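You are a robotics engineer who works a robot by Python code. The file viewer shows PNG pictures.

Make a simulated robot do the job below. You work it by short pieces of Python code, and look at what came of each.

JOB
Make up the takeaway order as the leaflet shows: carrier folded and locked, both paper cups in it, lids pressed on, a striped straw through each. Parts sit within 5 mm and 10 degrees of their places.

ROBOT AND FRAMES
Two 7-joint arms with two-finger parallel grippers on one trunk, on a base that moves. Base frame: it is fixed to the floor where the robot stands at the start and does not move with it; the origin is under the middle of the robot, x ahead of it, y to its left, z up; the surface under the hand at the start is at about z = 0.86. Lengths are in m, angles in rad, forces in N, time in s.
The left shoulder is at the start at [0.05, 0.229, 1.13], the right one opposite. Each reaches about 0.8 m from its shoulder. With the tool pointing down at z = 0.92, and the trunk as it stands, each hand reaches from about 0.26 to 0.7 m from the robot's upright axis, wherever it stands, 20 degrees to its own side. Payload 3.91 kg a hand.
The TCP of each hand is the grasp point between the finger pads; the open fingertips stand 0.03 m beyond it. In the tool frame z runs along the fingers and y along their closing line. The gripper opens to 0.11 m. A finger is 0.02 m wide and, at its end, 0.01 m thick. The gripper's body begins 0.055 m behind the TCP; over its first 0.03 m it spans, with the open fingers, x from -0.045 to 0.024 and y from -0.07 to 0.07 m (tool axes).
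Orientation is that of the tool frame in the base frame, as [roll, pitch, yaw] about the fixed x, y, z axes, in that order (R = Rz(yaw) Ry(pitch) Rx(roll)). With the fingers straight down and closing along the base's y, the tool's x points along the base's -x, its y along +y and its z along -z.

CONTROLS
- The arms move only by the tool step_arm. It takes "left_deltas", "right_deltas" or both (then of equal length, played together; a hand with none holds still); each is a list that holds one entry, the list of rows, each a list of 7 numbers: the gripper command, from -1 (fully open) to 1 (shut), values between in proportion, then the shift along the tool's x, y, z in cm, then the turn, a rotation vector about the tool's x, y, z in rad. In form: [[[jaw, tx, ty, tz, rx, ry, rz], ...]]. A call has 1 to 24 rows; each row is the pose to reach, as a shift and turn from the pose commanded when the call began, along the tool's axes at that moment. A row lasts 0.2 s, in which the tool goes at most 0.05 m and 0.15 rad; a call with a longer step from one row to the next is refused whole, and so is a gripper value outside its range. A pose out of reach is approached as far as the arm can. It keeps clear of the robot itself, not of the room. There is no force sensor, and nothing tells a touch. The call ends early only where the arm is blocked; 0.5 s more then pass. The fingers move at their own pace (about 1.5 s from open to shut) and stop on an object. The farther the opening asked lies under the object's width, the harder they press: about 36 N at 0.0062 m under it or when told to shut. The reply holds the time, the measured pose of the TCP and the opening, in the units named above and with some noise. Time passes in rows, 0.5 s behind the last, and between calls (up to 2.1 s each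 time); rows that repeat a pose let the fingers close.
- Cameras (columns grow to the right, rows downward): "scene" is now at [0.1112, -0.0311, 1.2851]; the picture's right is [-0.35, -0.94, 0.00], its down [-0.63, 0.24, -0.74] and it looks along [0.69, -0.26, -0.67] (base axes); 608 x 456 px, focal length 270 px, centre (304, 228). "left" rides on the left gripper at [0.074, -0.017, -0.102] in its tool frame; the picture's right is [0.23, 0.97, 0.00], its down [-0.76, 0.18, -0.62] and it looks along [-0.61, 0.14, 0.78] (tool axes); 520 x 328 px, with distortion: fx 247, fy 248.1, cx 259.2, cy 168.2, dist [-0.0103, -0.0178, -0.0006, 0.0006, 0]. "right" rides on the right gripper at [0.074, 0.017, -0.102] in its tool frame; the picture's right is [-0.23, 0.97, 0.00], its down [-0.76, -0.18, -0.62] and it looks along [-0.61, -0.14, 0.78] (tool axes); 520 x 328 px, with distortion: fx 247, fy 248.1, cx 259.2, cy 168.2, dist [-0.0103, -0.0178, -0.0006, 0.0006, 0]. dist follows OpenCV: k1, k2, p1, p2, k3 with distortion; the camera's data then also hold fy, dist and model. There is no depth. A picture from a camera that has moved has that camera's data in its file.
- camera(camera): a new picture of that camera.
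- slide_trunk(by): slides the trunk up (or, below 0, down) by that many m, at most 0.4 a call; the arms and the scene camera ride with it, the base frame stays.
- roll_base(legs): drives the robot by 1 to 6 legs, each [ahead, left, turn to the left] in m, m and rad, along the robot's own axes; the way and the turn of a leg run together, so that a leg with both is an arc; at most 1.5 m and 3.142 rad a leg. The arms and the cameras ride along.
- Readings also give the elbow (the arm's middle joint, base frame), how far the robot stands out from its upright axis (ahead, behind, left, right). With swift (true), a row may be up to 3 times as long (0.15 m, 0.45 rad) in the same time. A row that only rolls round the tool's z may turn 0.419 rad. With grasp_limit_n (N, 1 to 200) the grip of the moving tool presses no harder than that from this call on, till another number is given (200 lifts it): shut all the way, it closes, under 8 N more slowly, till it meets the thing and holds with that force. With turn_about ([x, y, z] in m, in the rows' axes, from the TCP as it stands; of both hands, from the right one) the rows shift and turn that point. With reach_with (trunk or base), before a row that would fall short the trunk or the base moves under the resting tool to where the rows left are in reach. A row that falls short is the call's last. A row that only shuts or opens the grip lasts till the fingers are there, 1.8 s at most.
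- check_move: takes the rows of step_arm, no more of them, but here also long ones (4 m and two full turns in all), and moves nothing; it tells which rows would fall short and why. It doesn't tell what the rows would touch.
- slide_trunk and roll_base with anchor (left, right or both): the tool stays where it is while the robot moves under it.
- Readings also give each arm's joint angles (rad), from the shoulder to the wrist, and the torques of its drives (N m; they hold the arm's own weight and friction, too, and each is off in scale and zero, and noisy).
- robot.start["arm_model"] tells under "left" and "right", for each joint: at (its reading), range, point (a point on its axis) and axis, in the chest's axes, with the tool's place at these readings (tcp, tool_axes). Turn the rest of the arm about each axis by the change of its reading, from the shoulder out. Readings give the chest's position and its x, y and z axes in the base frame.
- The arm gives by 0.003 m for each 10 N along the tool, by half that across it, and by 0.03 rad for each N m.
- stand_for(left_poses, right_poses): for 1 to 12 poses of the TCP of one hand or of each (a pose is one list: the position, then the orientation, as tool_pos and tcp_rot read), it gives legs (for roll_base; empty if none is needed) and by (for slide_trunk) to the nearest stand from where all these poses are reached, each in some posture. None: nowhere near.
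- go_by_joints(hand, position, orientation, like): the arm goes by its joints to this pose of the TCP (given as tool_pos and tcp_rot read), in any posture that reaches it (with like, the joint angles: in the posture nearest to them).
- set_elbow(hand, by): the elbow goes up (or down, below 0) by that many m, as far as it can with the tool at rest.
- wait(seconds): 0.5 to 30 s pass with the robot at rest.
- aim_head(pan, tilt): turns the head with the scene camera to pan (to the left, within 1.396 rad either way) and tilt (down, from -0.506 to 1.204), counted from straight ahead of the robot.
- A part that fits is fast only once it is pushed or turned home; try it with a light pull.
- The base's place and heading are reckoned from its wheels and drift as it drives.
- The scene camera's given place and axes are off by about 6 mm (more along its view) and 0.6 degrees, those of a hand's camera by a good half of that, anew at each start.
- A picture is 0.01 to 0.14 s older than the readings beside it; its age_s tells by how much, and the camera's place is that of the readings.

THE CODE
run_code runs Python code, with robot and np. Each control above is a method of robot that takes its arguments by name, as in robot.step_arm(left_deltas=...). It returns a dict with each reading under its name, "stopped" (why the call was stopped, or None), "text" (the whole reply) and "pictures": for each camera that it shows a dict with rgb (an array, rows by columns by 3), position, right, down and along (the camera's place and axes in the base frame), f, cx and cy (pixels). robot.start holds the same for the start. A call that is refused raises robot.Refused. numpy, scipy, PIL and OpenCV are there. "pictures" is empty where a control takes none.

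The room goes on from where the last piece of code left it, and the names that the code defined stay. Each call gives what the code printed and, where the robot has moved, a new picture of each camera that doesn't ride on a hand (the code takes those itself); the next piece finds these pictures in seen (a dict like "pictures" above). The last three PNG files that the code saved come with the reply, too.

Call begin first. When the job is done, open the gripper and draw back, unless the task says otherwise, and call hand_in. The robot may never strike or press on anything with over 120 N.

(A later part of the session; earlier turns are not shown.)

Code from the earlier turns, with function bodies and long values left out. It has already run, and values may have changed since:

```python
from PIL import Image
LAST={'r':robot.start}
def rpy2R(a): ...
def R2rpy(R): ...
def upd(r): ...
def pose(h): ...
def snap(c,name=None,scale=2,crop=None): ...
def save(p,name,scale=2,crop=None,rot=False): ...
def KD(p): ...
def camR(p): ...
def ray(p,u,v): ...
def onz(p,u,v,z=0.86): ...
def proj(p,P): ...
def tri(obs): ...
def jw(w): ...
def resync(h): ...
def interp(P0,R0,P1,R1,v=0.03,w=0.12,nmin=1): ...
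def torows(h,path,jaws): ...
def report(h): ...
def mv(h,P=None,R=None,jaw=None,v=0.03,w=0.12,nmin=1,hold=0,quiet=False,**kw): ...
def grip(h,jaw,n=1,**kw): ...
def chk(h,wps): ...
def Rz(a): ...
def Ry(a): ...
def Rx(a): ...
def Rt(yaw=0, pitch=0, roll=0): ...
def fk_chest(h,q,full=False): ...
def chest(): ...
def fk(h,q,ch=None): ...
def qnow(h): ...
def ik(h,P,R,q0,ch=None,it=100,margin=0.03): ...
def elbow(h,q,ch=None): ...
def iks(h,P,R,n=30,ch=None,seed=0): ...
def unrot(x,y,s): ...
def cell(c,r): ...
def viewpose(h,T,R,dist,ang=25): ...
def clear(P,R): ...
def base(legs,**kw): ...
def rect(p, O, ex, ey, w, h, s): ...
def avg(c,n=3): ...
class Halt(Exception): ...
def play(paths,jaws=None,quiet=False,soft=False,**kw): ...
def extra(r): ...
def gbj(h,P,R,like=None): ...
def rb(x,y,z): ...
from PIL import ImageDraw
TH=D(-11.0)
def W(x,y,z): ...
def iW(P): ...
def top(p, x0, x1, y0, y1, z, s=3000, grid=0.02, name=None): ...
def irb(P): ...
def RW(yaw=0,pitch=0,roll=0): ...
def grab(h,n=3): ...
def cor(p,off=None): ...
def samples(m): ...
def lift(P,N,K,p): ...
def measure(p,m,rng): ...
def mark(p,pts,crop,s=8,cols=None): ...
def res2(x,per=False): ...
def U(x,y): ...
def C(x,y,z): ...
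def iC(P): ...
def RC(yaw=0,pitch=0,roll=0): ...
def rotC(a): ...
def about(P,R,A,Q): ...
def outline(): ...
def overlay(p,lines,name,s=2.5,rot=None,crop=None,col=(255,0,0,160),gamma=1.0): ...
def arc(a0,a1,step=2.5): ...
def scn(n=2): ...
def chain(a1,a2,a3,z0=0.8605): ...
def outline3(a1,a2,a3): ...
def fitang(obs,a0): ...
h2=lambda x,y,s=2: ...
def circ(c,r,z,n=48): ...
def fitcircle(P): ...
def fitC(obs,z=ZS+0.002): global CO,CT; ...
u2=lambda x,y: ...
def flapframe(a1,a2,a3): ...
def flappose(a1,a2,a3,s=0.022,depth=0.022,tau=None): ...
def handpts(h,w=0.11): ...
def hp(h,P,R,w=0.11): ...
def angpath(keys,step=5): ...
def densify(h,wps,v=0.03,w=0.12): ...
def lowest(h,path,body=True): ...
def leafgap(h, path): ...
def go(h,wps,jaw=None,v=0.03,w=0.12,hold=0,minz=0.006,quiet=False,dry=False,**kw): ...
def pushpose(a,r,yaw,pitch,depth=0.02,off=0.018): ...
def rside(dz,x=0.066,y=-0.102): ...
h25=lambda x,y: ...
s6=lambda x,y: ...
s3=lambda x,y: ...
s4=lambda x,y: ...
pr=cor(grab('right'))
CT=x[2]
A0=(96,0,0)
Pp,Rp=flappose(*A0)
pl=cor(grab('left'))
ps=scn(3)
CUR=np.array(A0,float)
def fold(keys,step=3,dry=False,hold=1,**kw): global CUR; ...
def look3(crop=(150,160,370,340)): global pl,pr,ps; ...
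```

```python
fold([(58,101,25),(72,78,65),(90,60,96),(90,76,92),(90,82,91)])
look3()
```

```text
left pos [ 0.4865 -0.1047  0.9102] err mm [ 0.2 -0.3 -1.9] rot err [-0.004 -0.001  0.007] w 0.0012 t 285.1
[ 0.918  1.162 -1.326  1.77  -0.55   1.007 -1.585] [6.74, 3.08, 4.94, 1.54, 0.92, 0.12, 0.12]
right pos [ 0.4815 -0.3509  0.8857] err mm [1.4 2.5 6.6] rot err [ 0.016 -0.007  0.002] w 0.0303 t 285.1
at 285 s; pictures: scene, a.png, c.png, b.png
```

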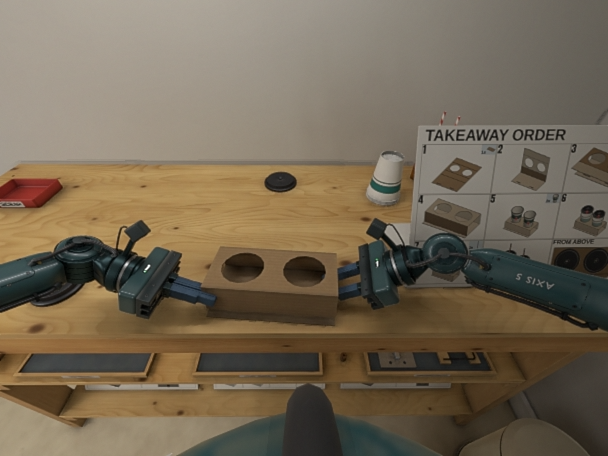

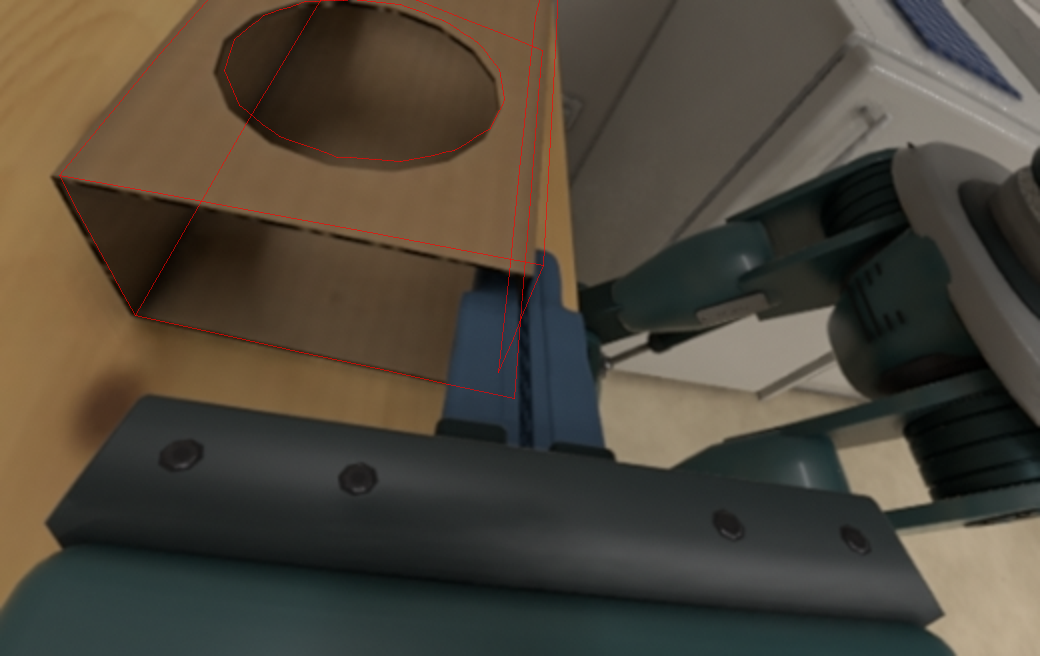

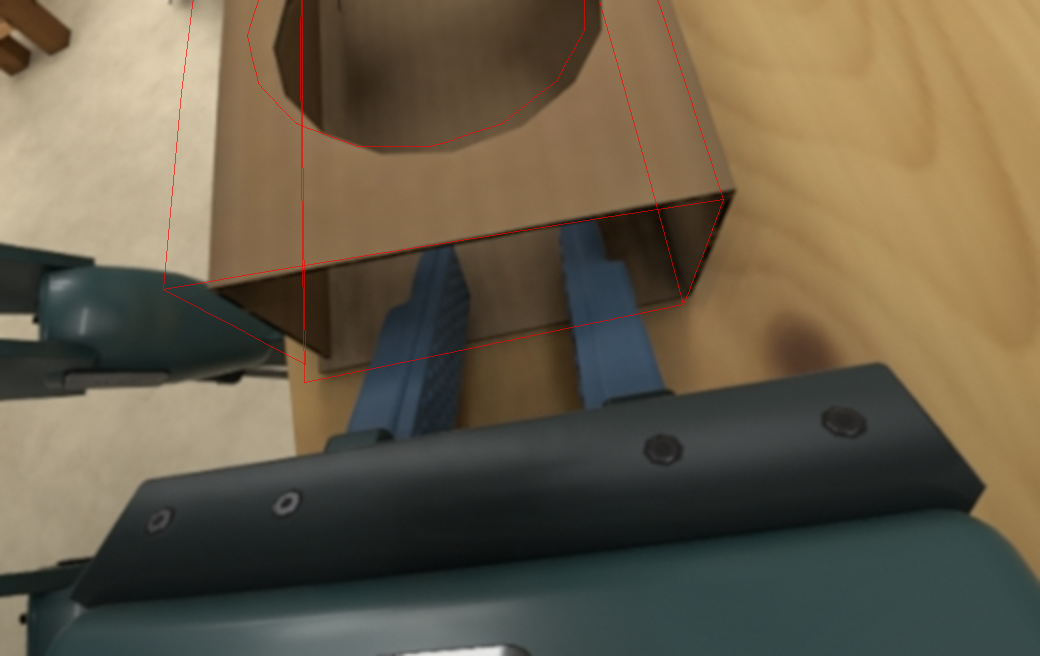

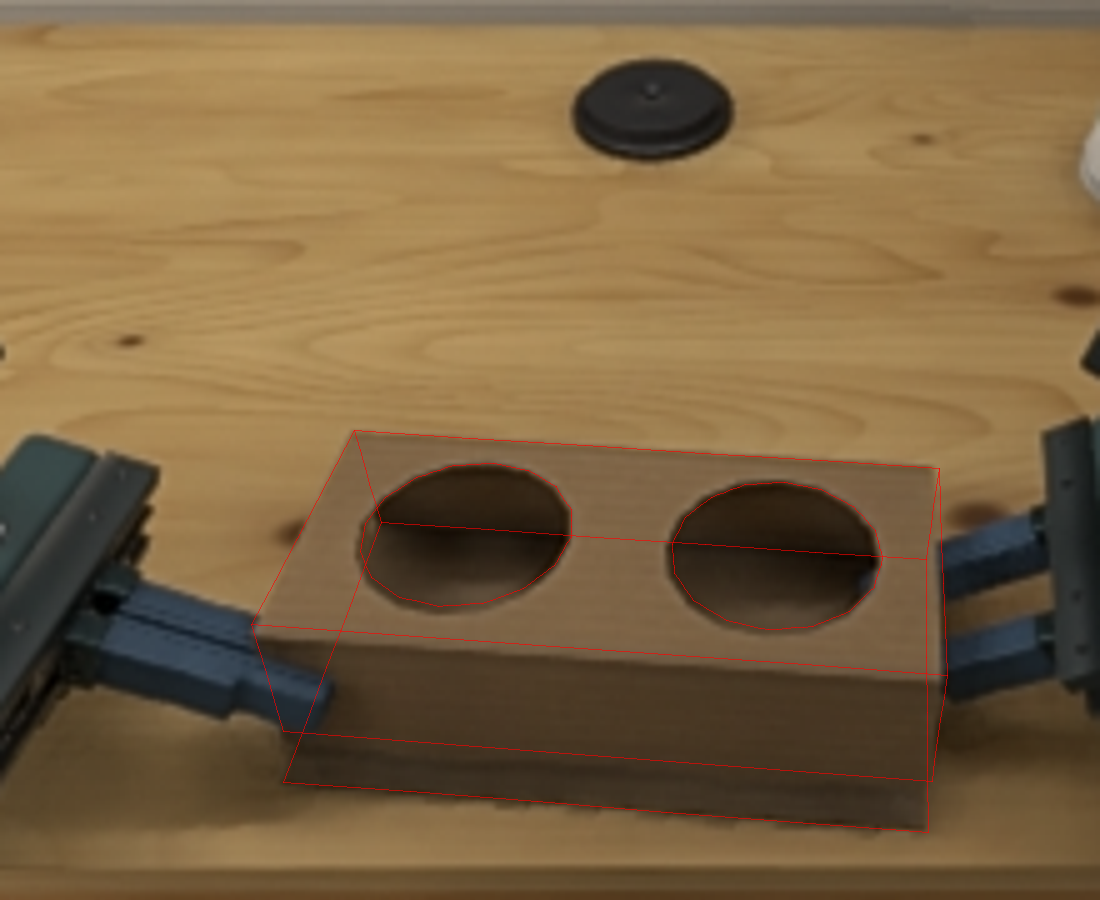

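```python
def fin(dx,dz,a=(90,90,90)):
    P,R=flappose(*a); return P+Rz(TH+CT)@np.array([dx,0,dz]),R
go('left',[fin(0,0.008)],v=0.003,w=0.03,hold=2,minz=0.004); CUR=np.array([90,86,94.])
def zoomR(name='a',crop=(90,60,250,200)):
    global pr
    pr=cor(grab('right',4)); im=overlay(pr,[],name,7,crop=crop,gamma=0.55); d=ImageDraw.Draw(im)
    a=(np.array(h2(351,170))+0.5-crop[:2])*7; b=(np.array(h2(355,262))+0.5-crop[:2])*7; d.line([tuple(b+(b-a)*0.2),tuple(b+(b-a)*1.3)],fill='red'); d.line([tuple(a-(b-a)*0.3),tuple(a)],fill='red'); im.save(name+'.png')
zoomR('a'); ps=scn(4); overlay(ps,[],'b',8,crop=(195,270,345,335),gamma=0.6)
pl=cor(grab('left'));overlay(pl,[],'c',5,crop=(150,0,350,220),gamma=0.6)
```

```text
left pos [ 0.4883 -0.1049  0.9044] err mm [ 0.7 -0.2 -1.1] rot err [0.    0.002 0.002] w 0.0012 t 286.6
at 287 s; pictures: scene, a.png, b.png, c.png
```

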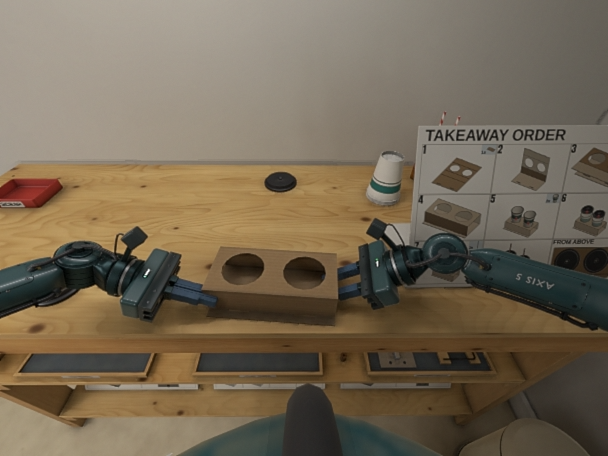

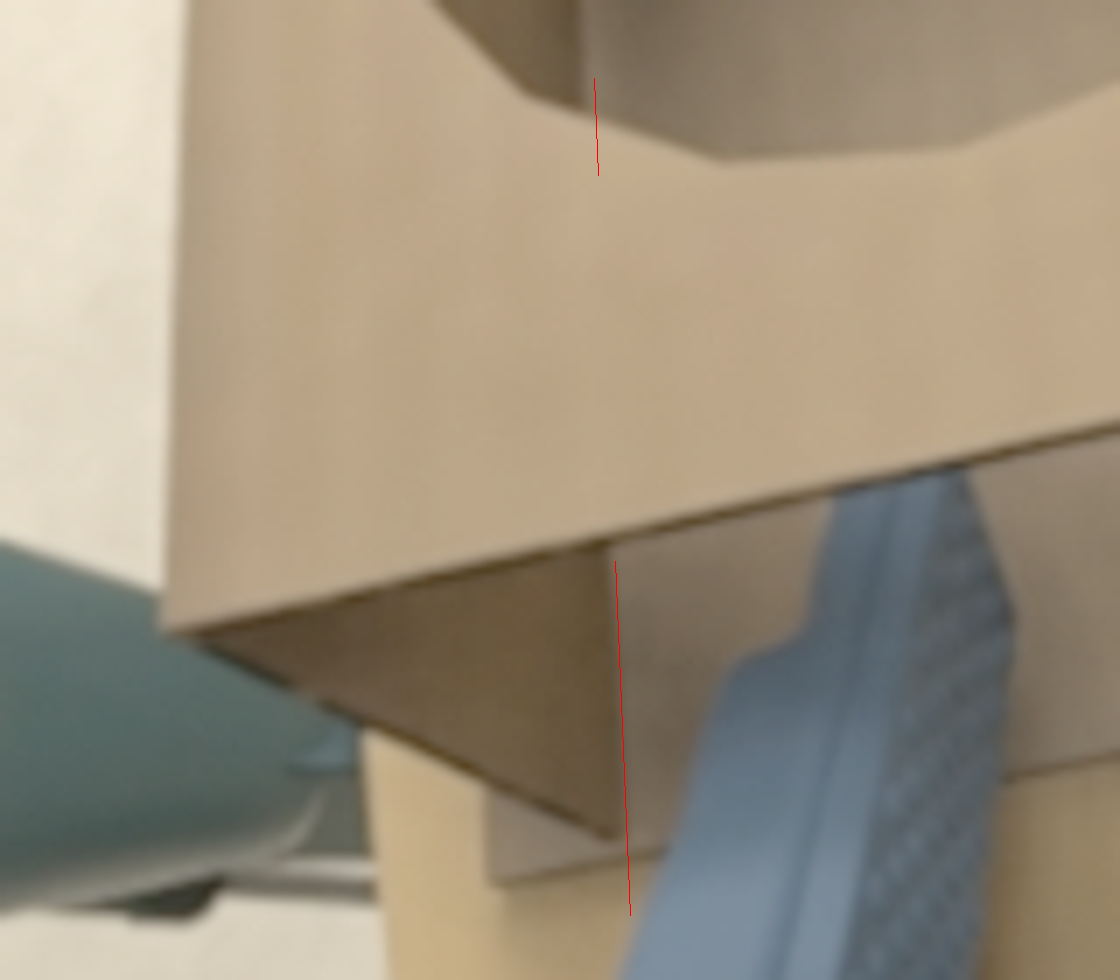

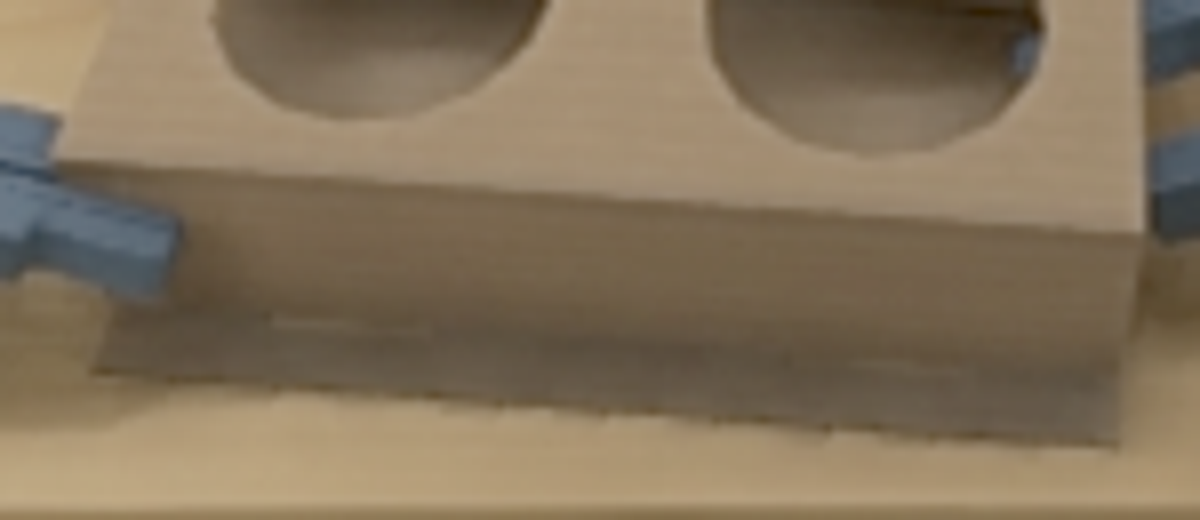

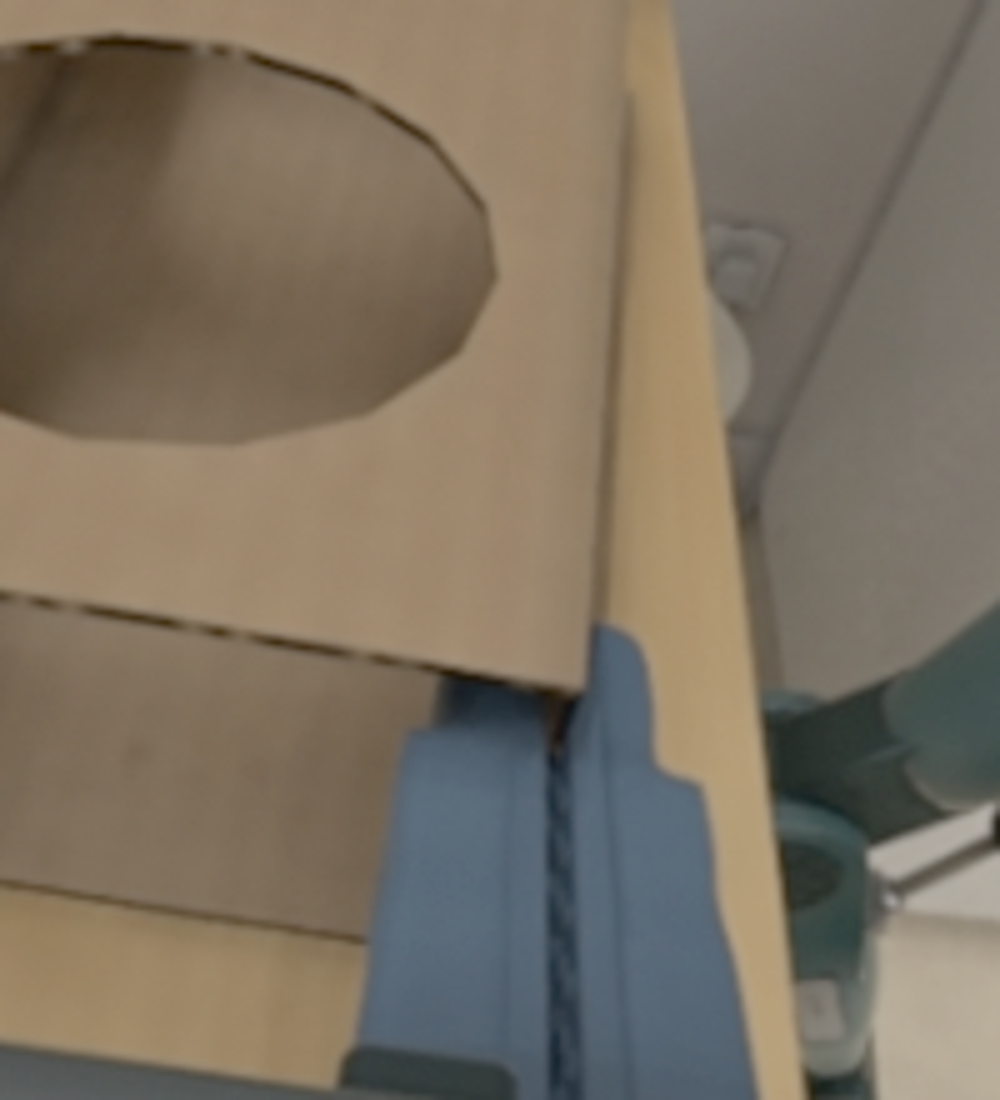

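```python
go('left',[fin(-0.0015,0.005)],v=0.002,hold=2,minz=0.003); zoomR('a'); print(iC(pose('left')[0]),LAST['r']['left_joint torques'])
go('left',[fin(-0.0015,0.002)],v=0.002,hold=2,minz=0.003); zoomR('b'); print(iC(pose('left')[0]),LAST['r']['left_joint torques'])
ps=scn(4); overlay(ps,[],'c',8,crop=(195,270,345,335),gamma=0.6)
```

```text
left pos [ 0.4878 -0.1049  0.9013] err mm [ 1.6 -0.6 -1.2] rot err [-0.     0.001  0.002] w 0.0012 t 287.5
[0.0167 0.1224 0.9013] [5.36, 3.72, 3.67, 1.89, 0.47, 0.2, 0.06]
left pos [ 0.4877 -0.1049  0.9012] err mm [ 1.5 -0.6  1.7] rot err [-0.002 -0.002  0.002] w 0.0012 t 288.4
[0.0166 0.1224 0.9012] [4.52, 3.82, 2.16, 0.23, -0.74, -0.64, 0.04]
at 288 s; pictures: scene, a.png, b.png, c.png
```

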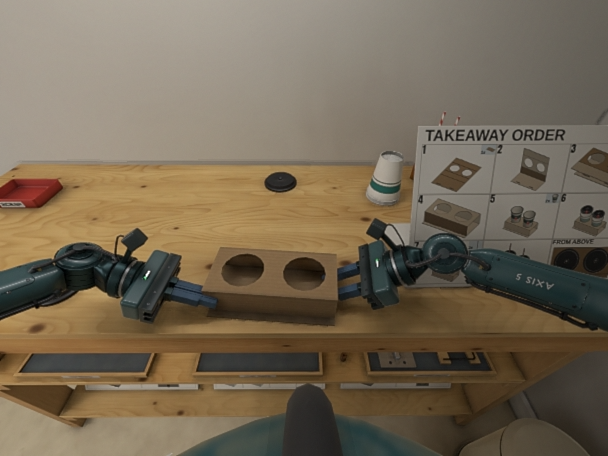

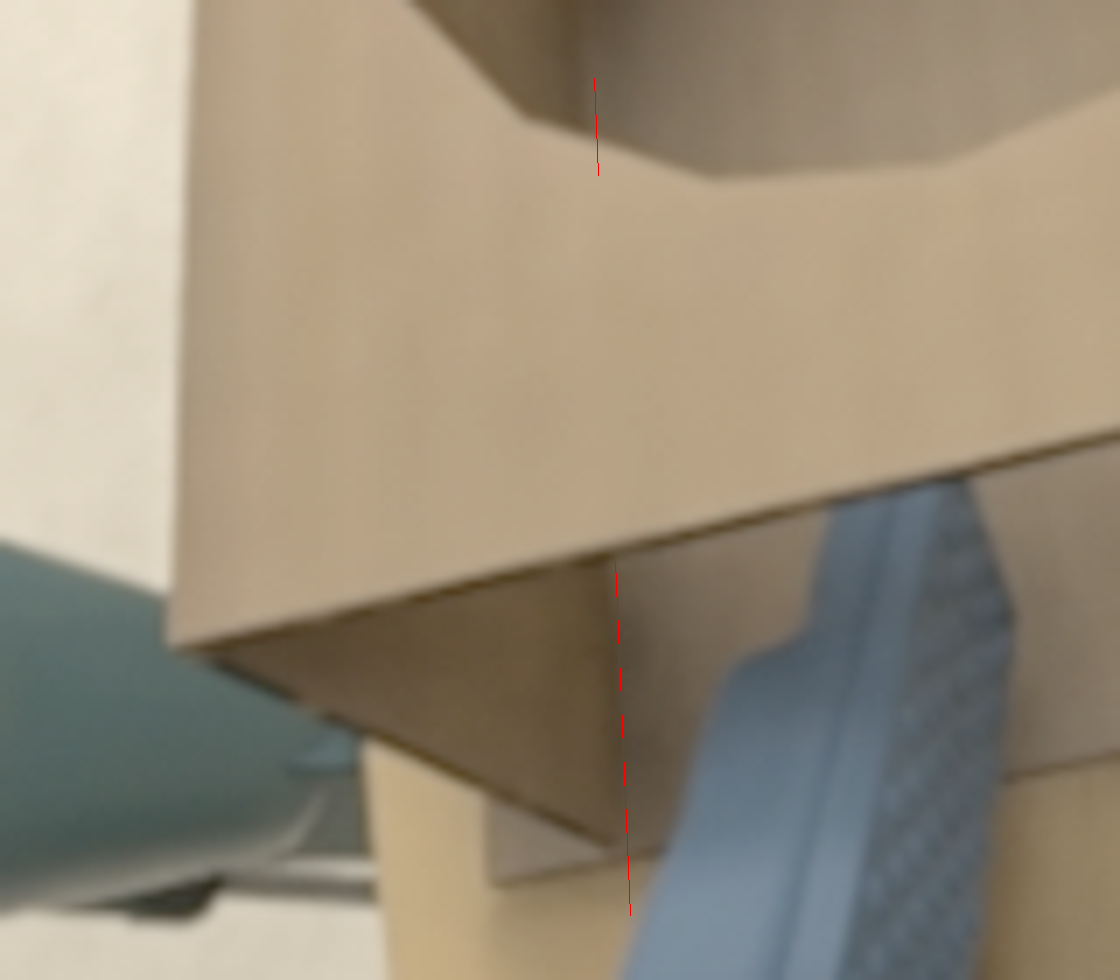

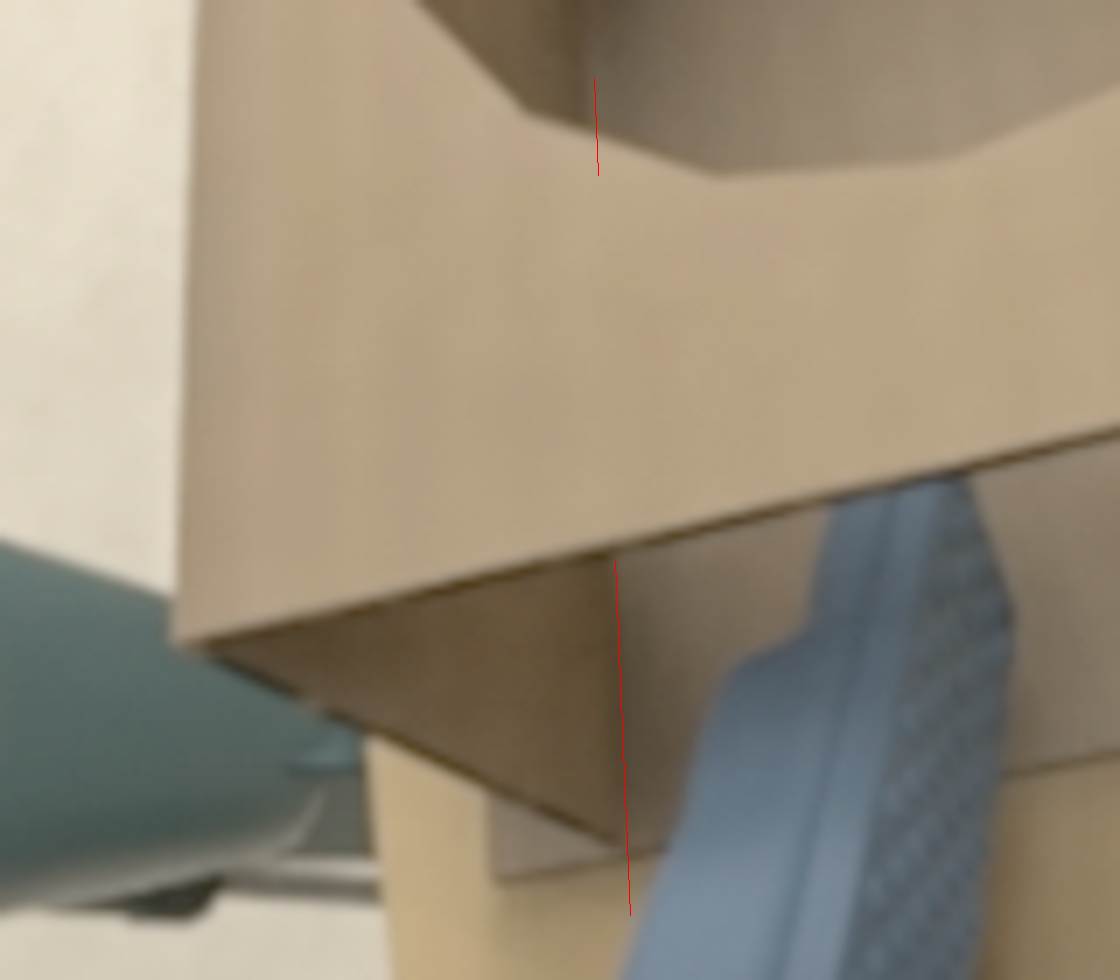

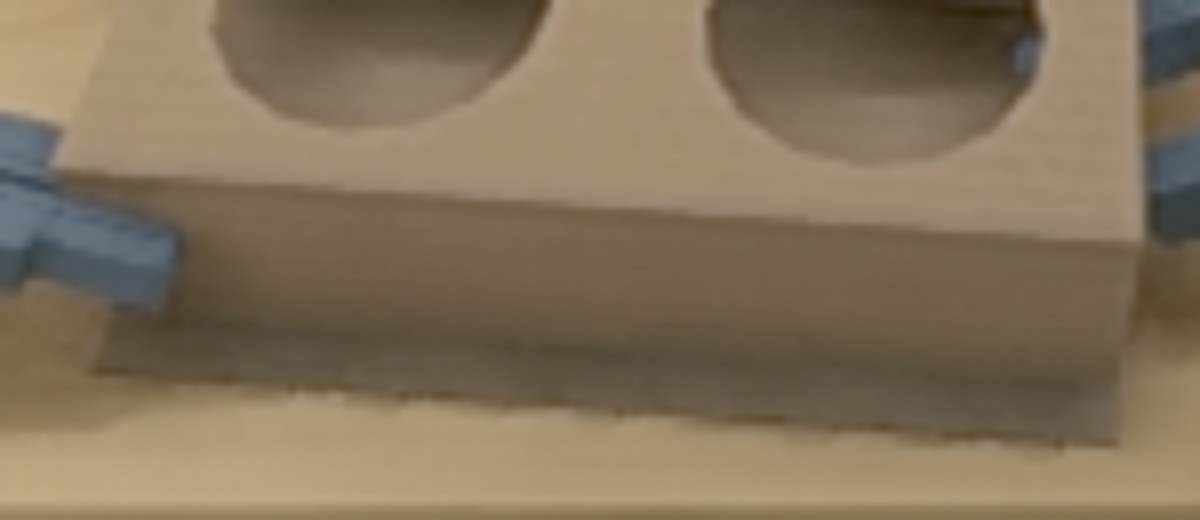

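```python
ims=[]
def small():
    p=grab('right',2); im=overlay(p,[],'tmp',8,crop=(140,150,200,195),gamma=0.55); return np.array(im)
for dx in [-0.0005,0.0005,0.0015,0.0025]:
    go('left',[fin(dx,0.002)],hold=1,minz=0.003,quiet=True); print(dx,iC(pose('left')[0]),LAST['r']['left_joint torques']); ims.append(small())
Image.fromarray(np.vstack([np.hstack(ims[:2]),np.hstack(ims[2:])])).save('b.png'); zoomR('a')
```

```text
-0.0005 [0.0167 0.1224 0.9012] [4.3, 3.67, 2.16, -0.17, -0.73, -0.68, 0.03]
0.0005 [0.0169 0.1223 0.9012] [4.82, 2.94, 2.32, -0.5, -0.68, -1.19, 0.01]
0.0015 [0.0172 0.1218 0.9014] [5.27, 2.75, 2.79, -1.17, -0.73, -1.82, -0.04]
0.0025 [0.0185 0.121  0.9007] [5.71, 2.81, 3.58, -0.77, -0.34, -1.72, -0.07]
at 290 s; pictures: scene, tmp.png, b.png, a.png
```

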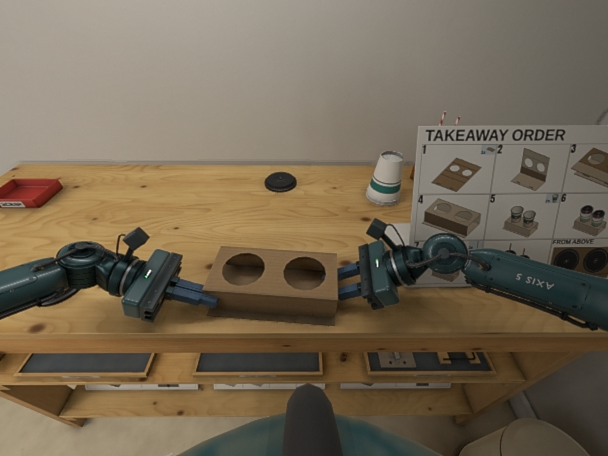

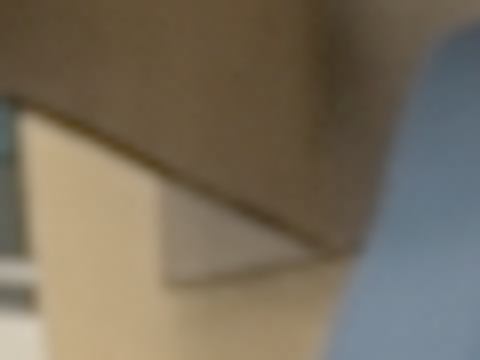

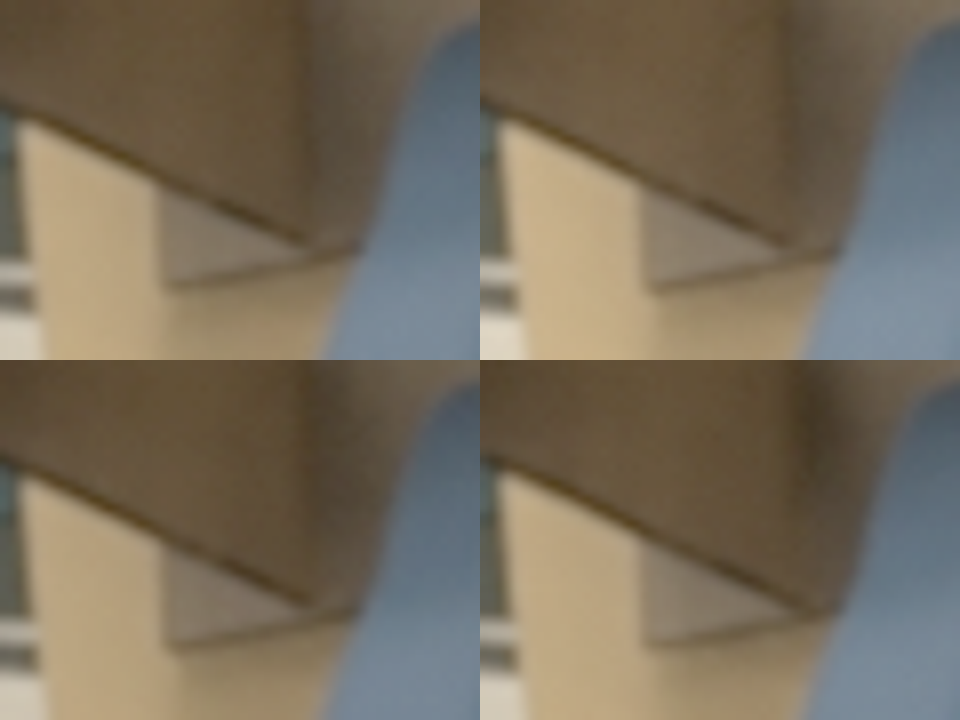

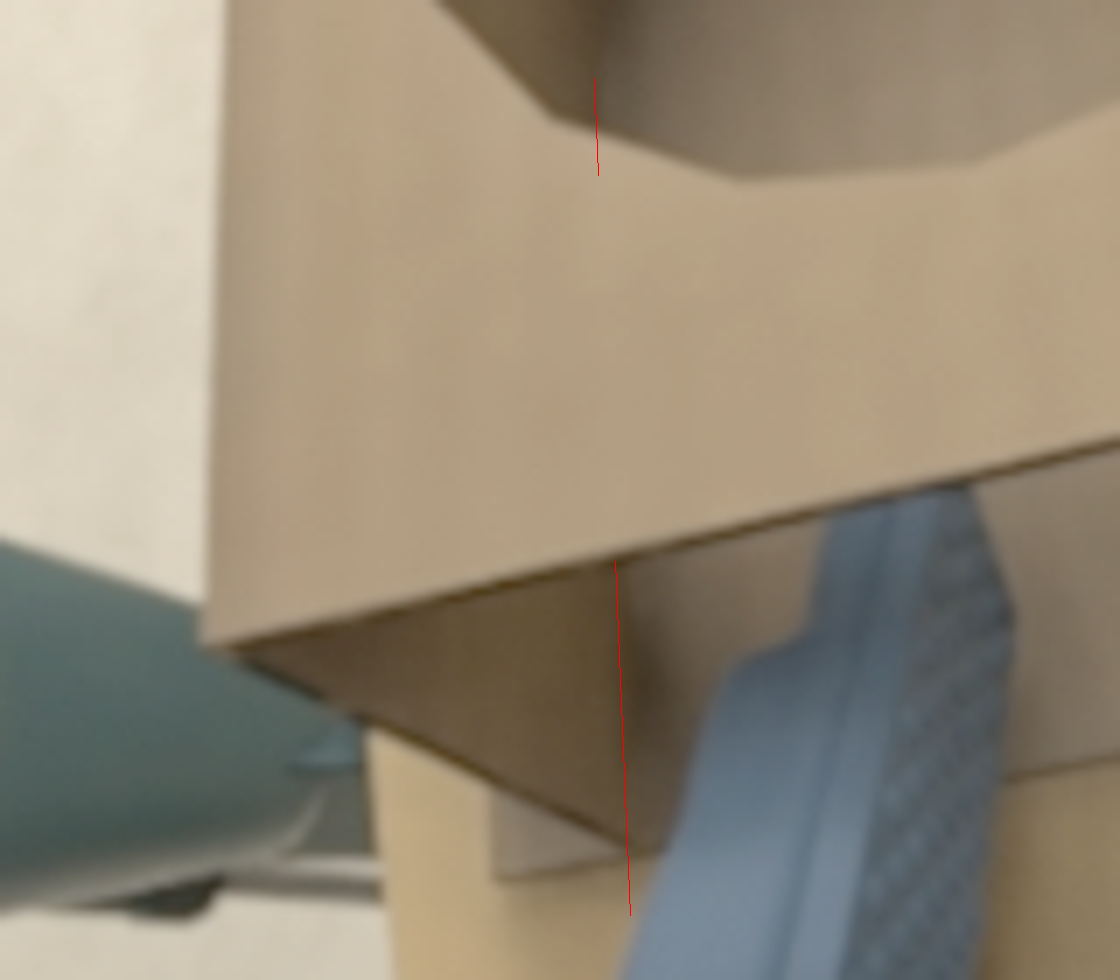

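```python
ims=[]
for dx,dz in [(0.002,0.0),(0.0015,-0.002),(0.0015,-0.004),(0.0015,0.002)]:
    go('left',[fin(dx,dz)],v=0.002,hold=2,minz=0.003,quiet=True); print(dx,dz,iC(pose('left')[0]),LAST['r']['left_joint torques']); ims.append(small())
Image.fromarray(np.vstack([np.hstack(ims[:2]),np.hstack(ims[2:])])).save('b.png'); zoomR('a')
```

```text
0.002 0.0 [0.0188 0.121  0.9007] [4.28, 2.97, 1.96, -0.7, -1.07, -1.74, -0.07]
0.0015 -0.002 [0.0189 0.121  0.9007] [3.3, 3.48, 0.6, -2.18, -2.01, -1.92, -0.07]
0.0015 -0.004 [0.0189 0.1209 0.9006] [2.3, 3.08, -0.64, -2.58, -2.72, -2.38, -0.08]
0.0015 0.002 [0.019  0.1209 0.9007] [4.7, 2.86, 2.99, 0.75, -0.16, -0.84, -0.04]
at 294 s; pictures: scene, tmp.png, b.png, a.png
```

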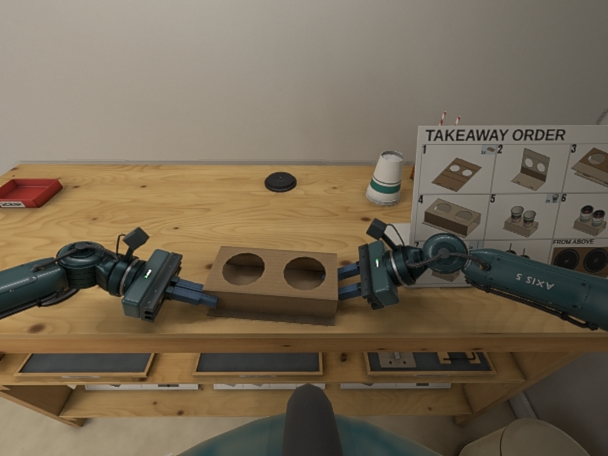

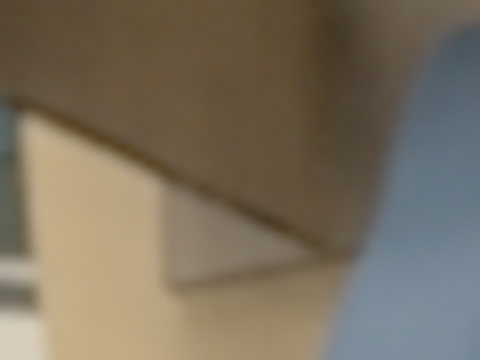

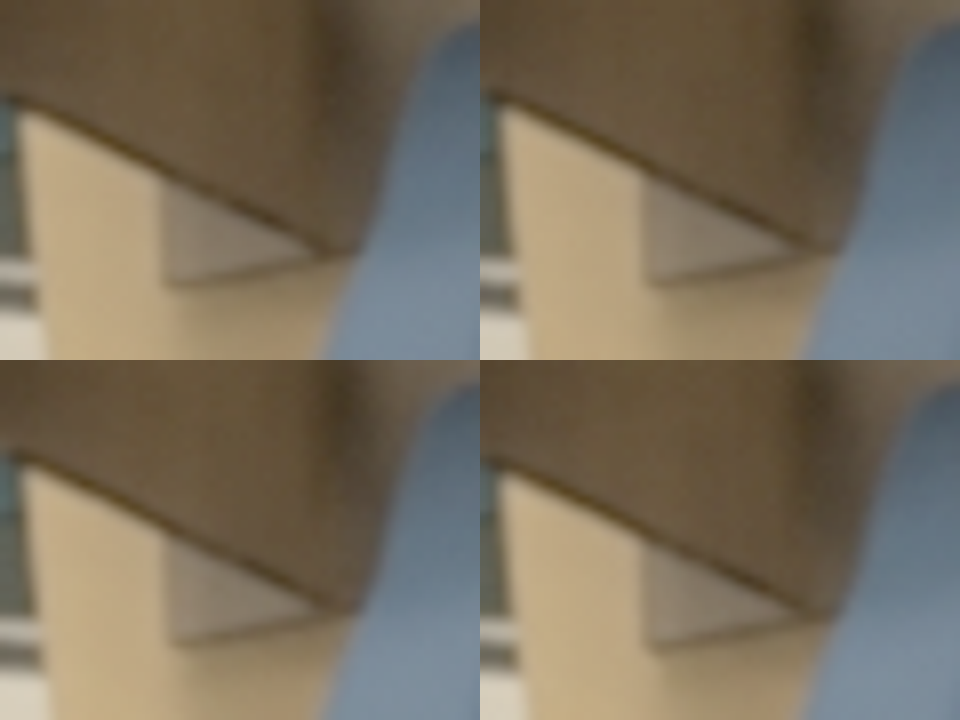

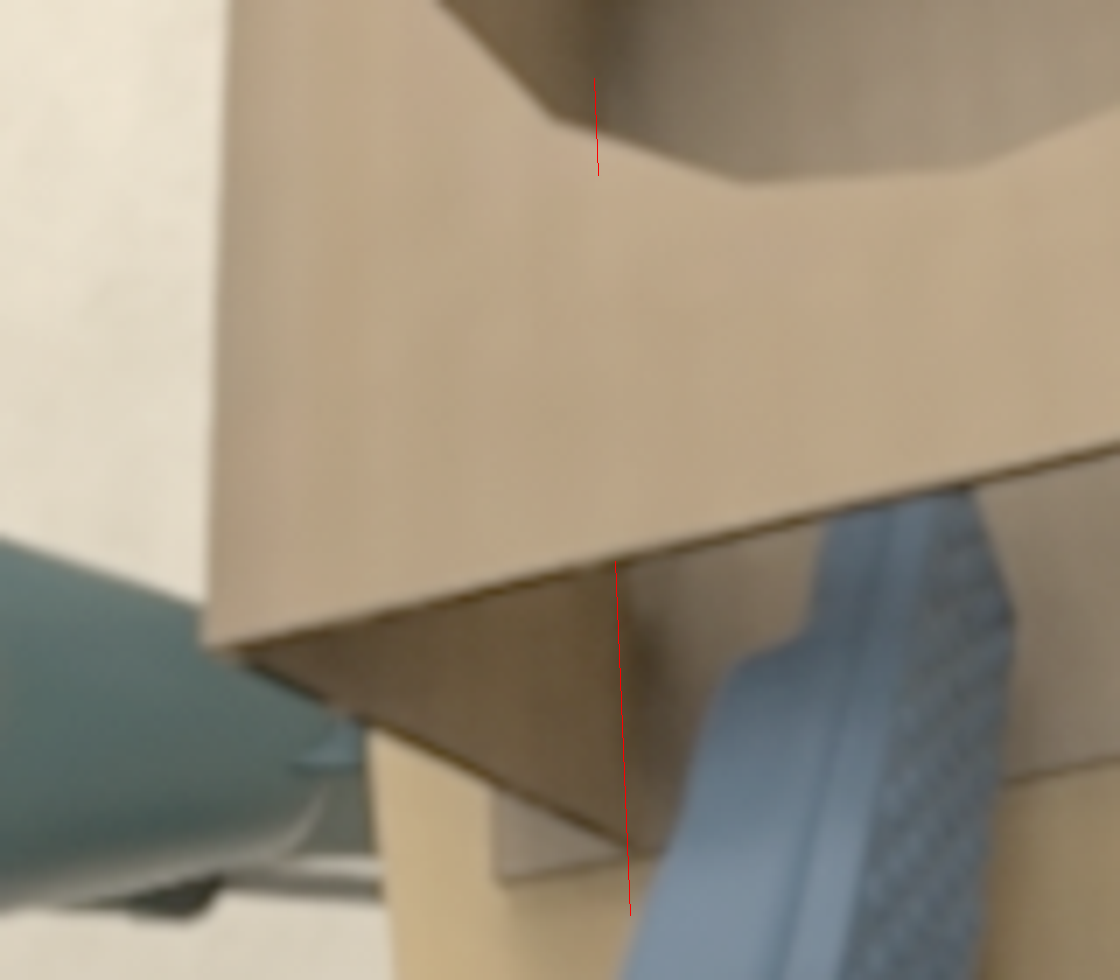

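```python
pl0=cor(grab('left'))
ims=[]
for dx,dz in [(0.002,0.005),(0.002,0.008)]:
    go('left',[fin(dx,dz)],v=0.002,hold=2,minz=0.003,quiet=True); print(dx,dz,iC(pose('left')[0]),LAST['r']['left_joint torques']); ims.append(small())
Image.fromarray(np.hstack(ims)).save('b.png')
pl=cor(grab('left'))
a=[np.array(overlay(p,[],'tmp',3,crop=(40,60,300,220),gamma=0.6)) for p in (pl0,pl)]; Image.fromarray(np.vstack(a)).save('a.png')
ps=scn(4); overlay(ps,[],'c',8,crop=(195,270,345,335),gamma=0.6)
```

```text
0.002 0.005 [0.0191 0.1208 0.9009] [7.07, 2.99, 5.01, 3.01, 1.17, -0.37, 0.05]
0.002 0.008 [0.0207 0.1226 0.9045] [6.07, 3.82, 4.73, 2.33, 1.07, -0.27, 0.11]
at 296 s; pictures: scene, tmp.png, a.png, c.png
```

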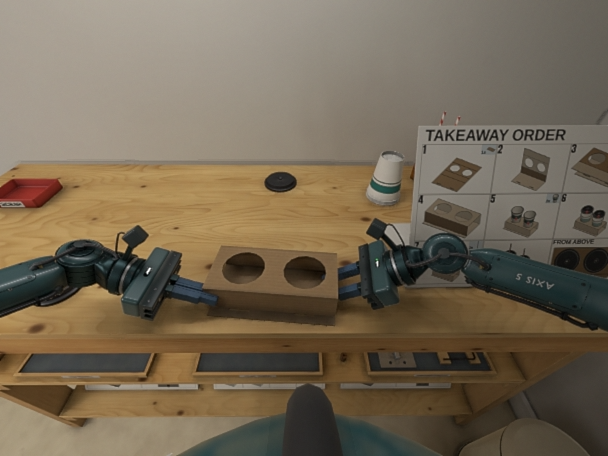

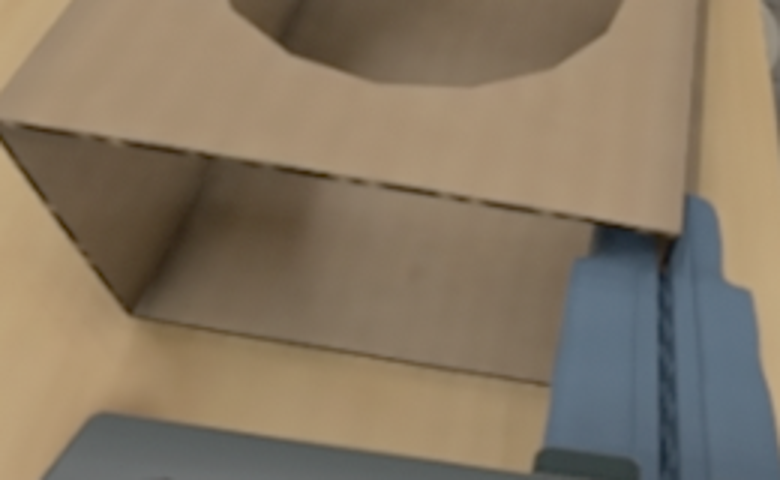

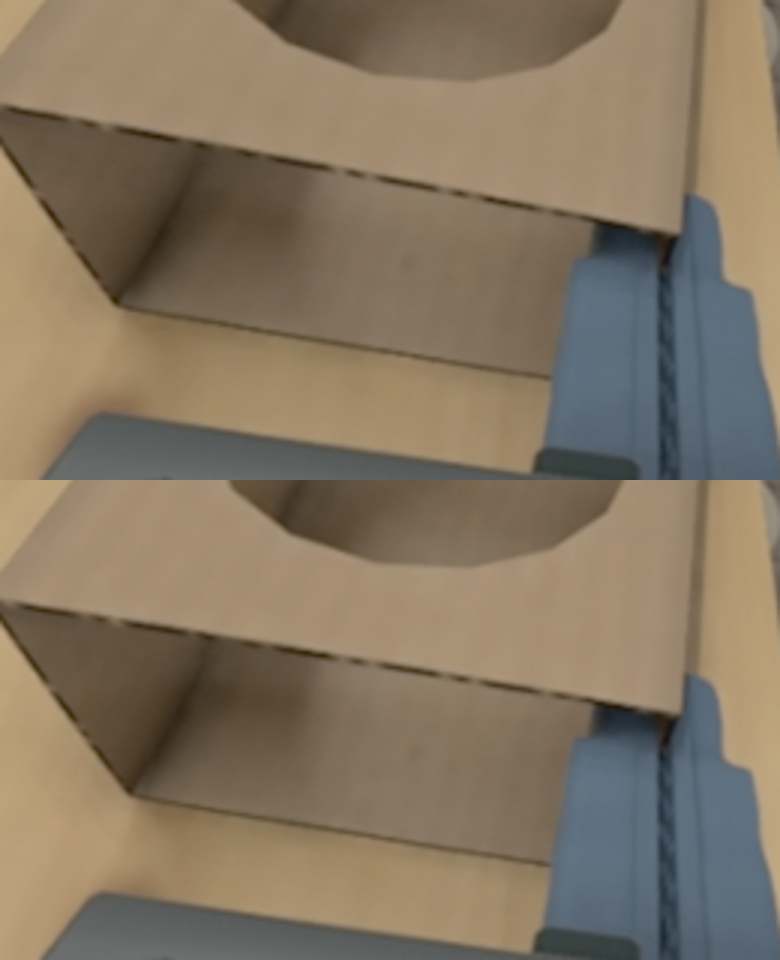

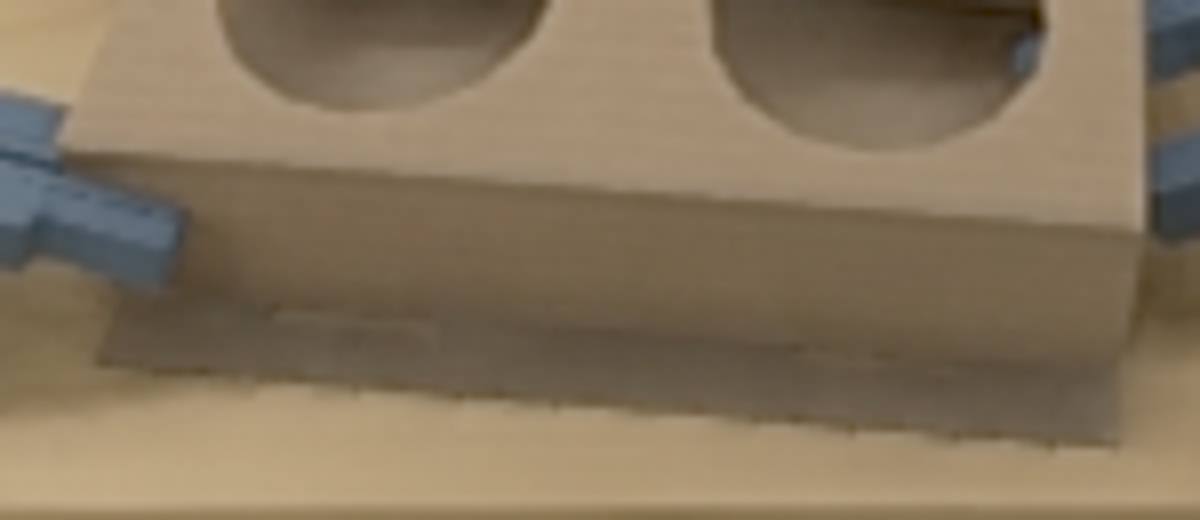

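View /workdir/runs/start0/b.png

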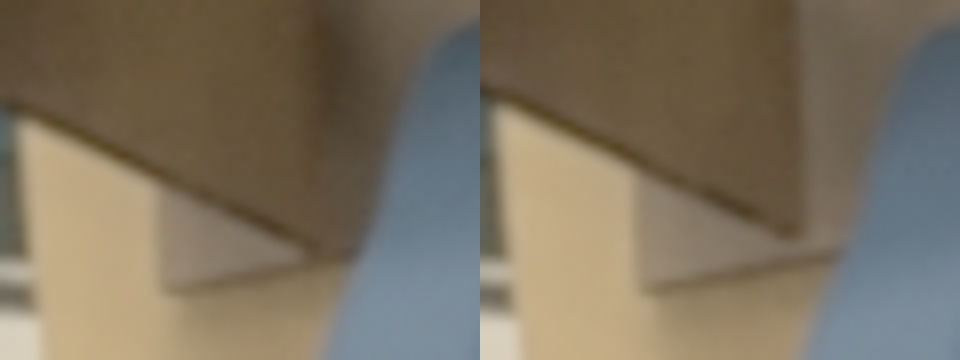

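```python
def onplane(p,u,v,P0,n):
    o,d=ray(p,u,v); return o+d*((P0-o)@n)/(d@n)
for p,(x,y),(x2,y2) in [(pl0,(118,303),(548,377)),(pl,(131,315),(548,383))]:
    print(iC(onz(p,40+x/3-.5,60+y/3-.5,0.8605)),iC(onz(p,40+x2/3-.5,60+y2/3-.5,0.8605)))
report('right'); report('left')
zoomR('a',crop=(130,0,290,200))
overlay(pl,outline3(88,88,94),'b',3.5,crop=(0,0,330,230),gamma=0.6)
ps=scn(8); overlay(ps,[],'c',8,crop=(195,270,345,335),gamma=0.6)
```

```text
[0.1236 0.1137 0.8605] [0.0353 0.1146 0.8605]
[0.1233 0.1151 0.8605] [0.0363 0.1153 0.8605]
right pos [ 0.4811 -0.3506  0.8868] err mm [1.  2.8 7.7] rot err [ 0.012 -0.007 -0.001] w 0.0303 t 296.0
left pos [ 0.4917 -0.1057  0.9045] err mm [ 2.1 -0.5 -1. ] rot err [-0.003  0.001 -0.004] w 0.001 t 296.0
at 296 s; pictures: a.png, b.png, c.png
```

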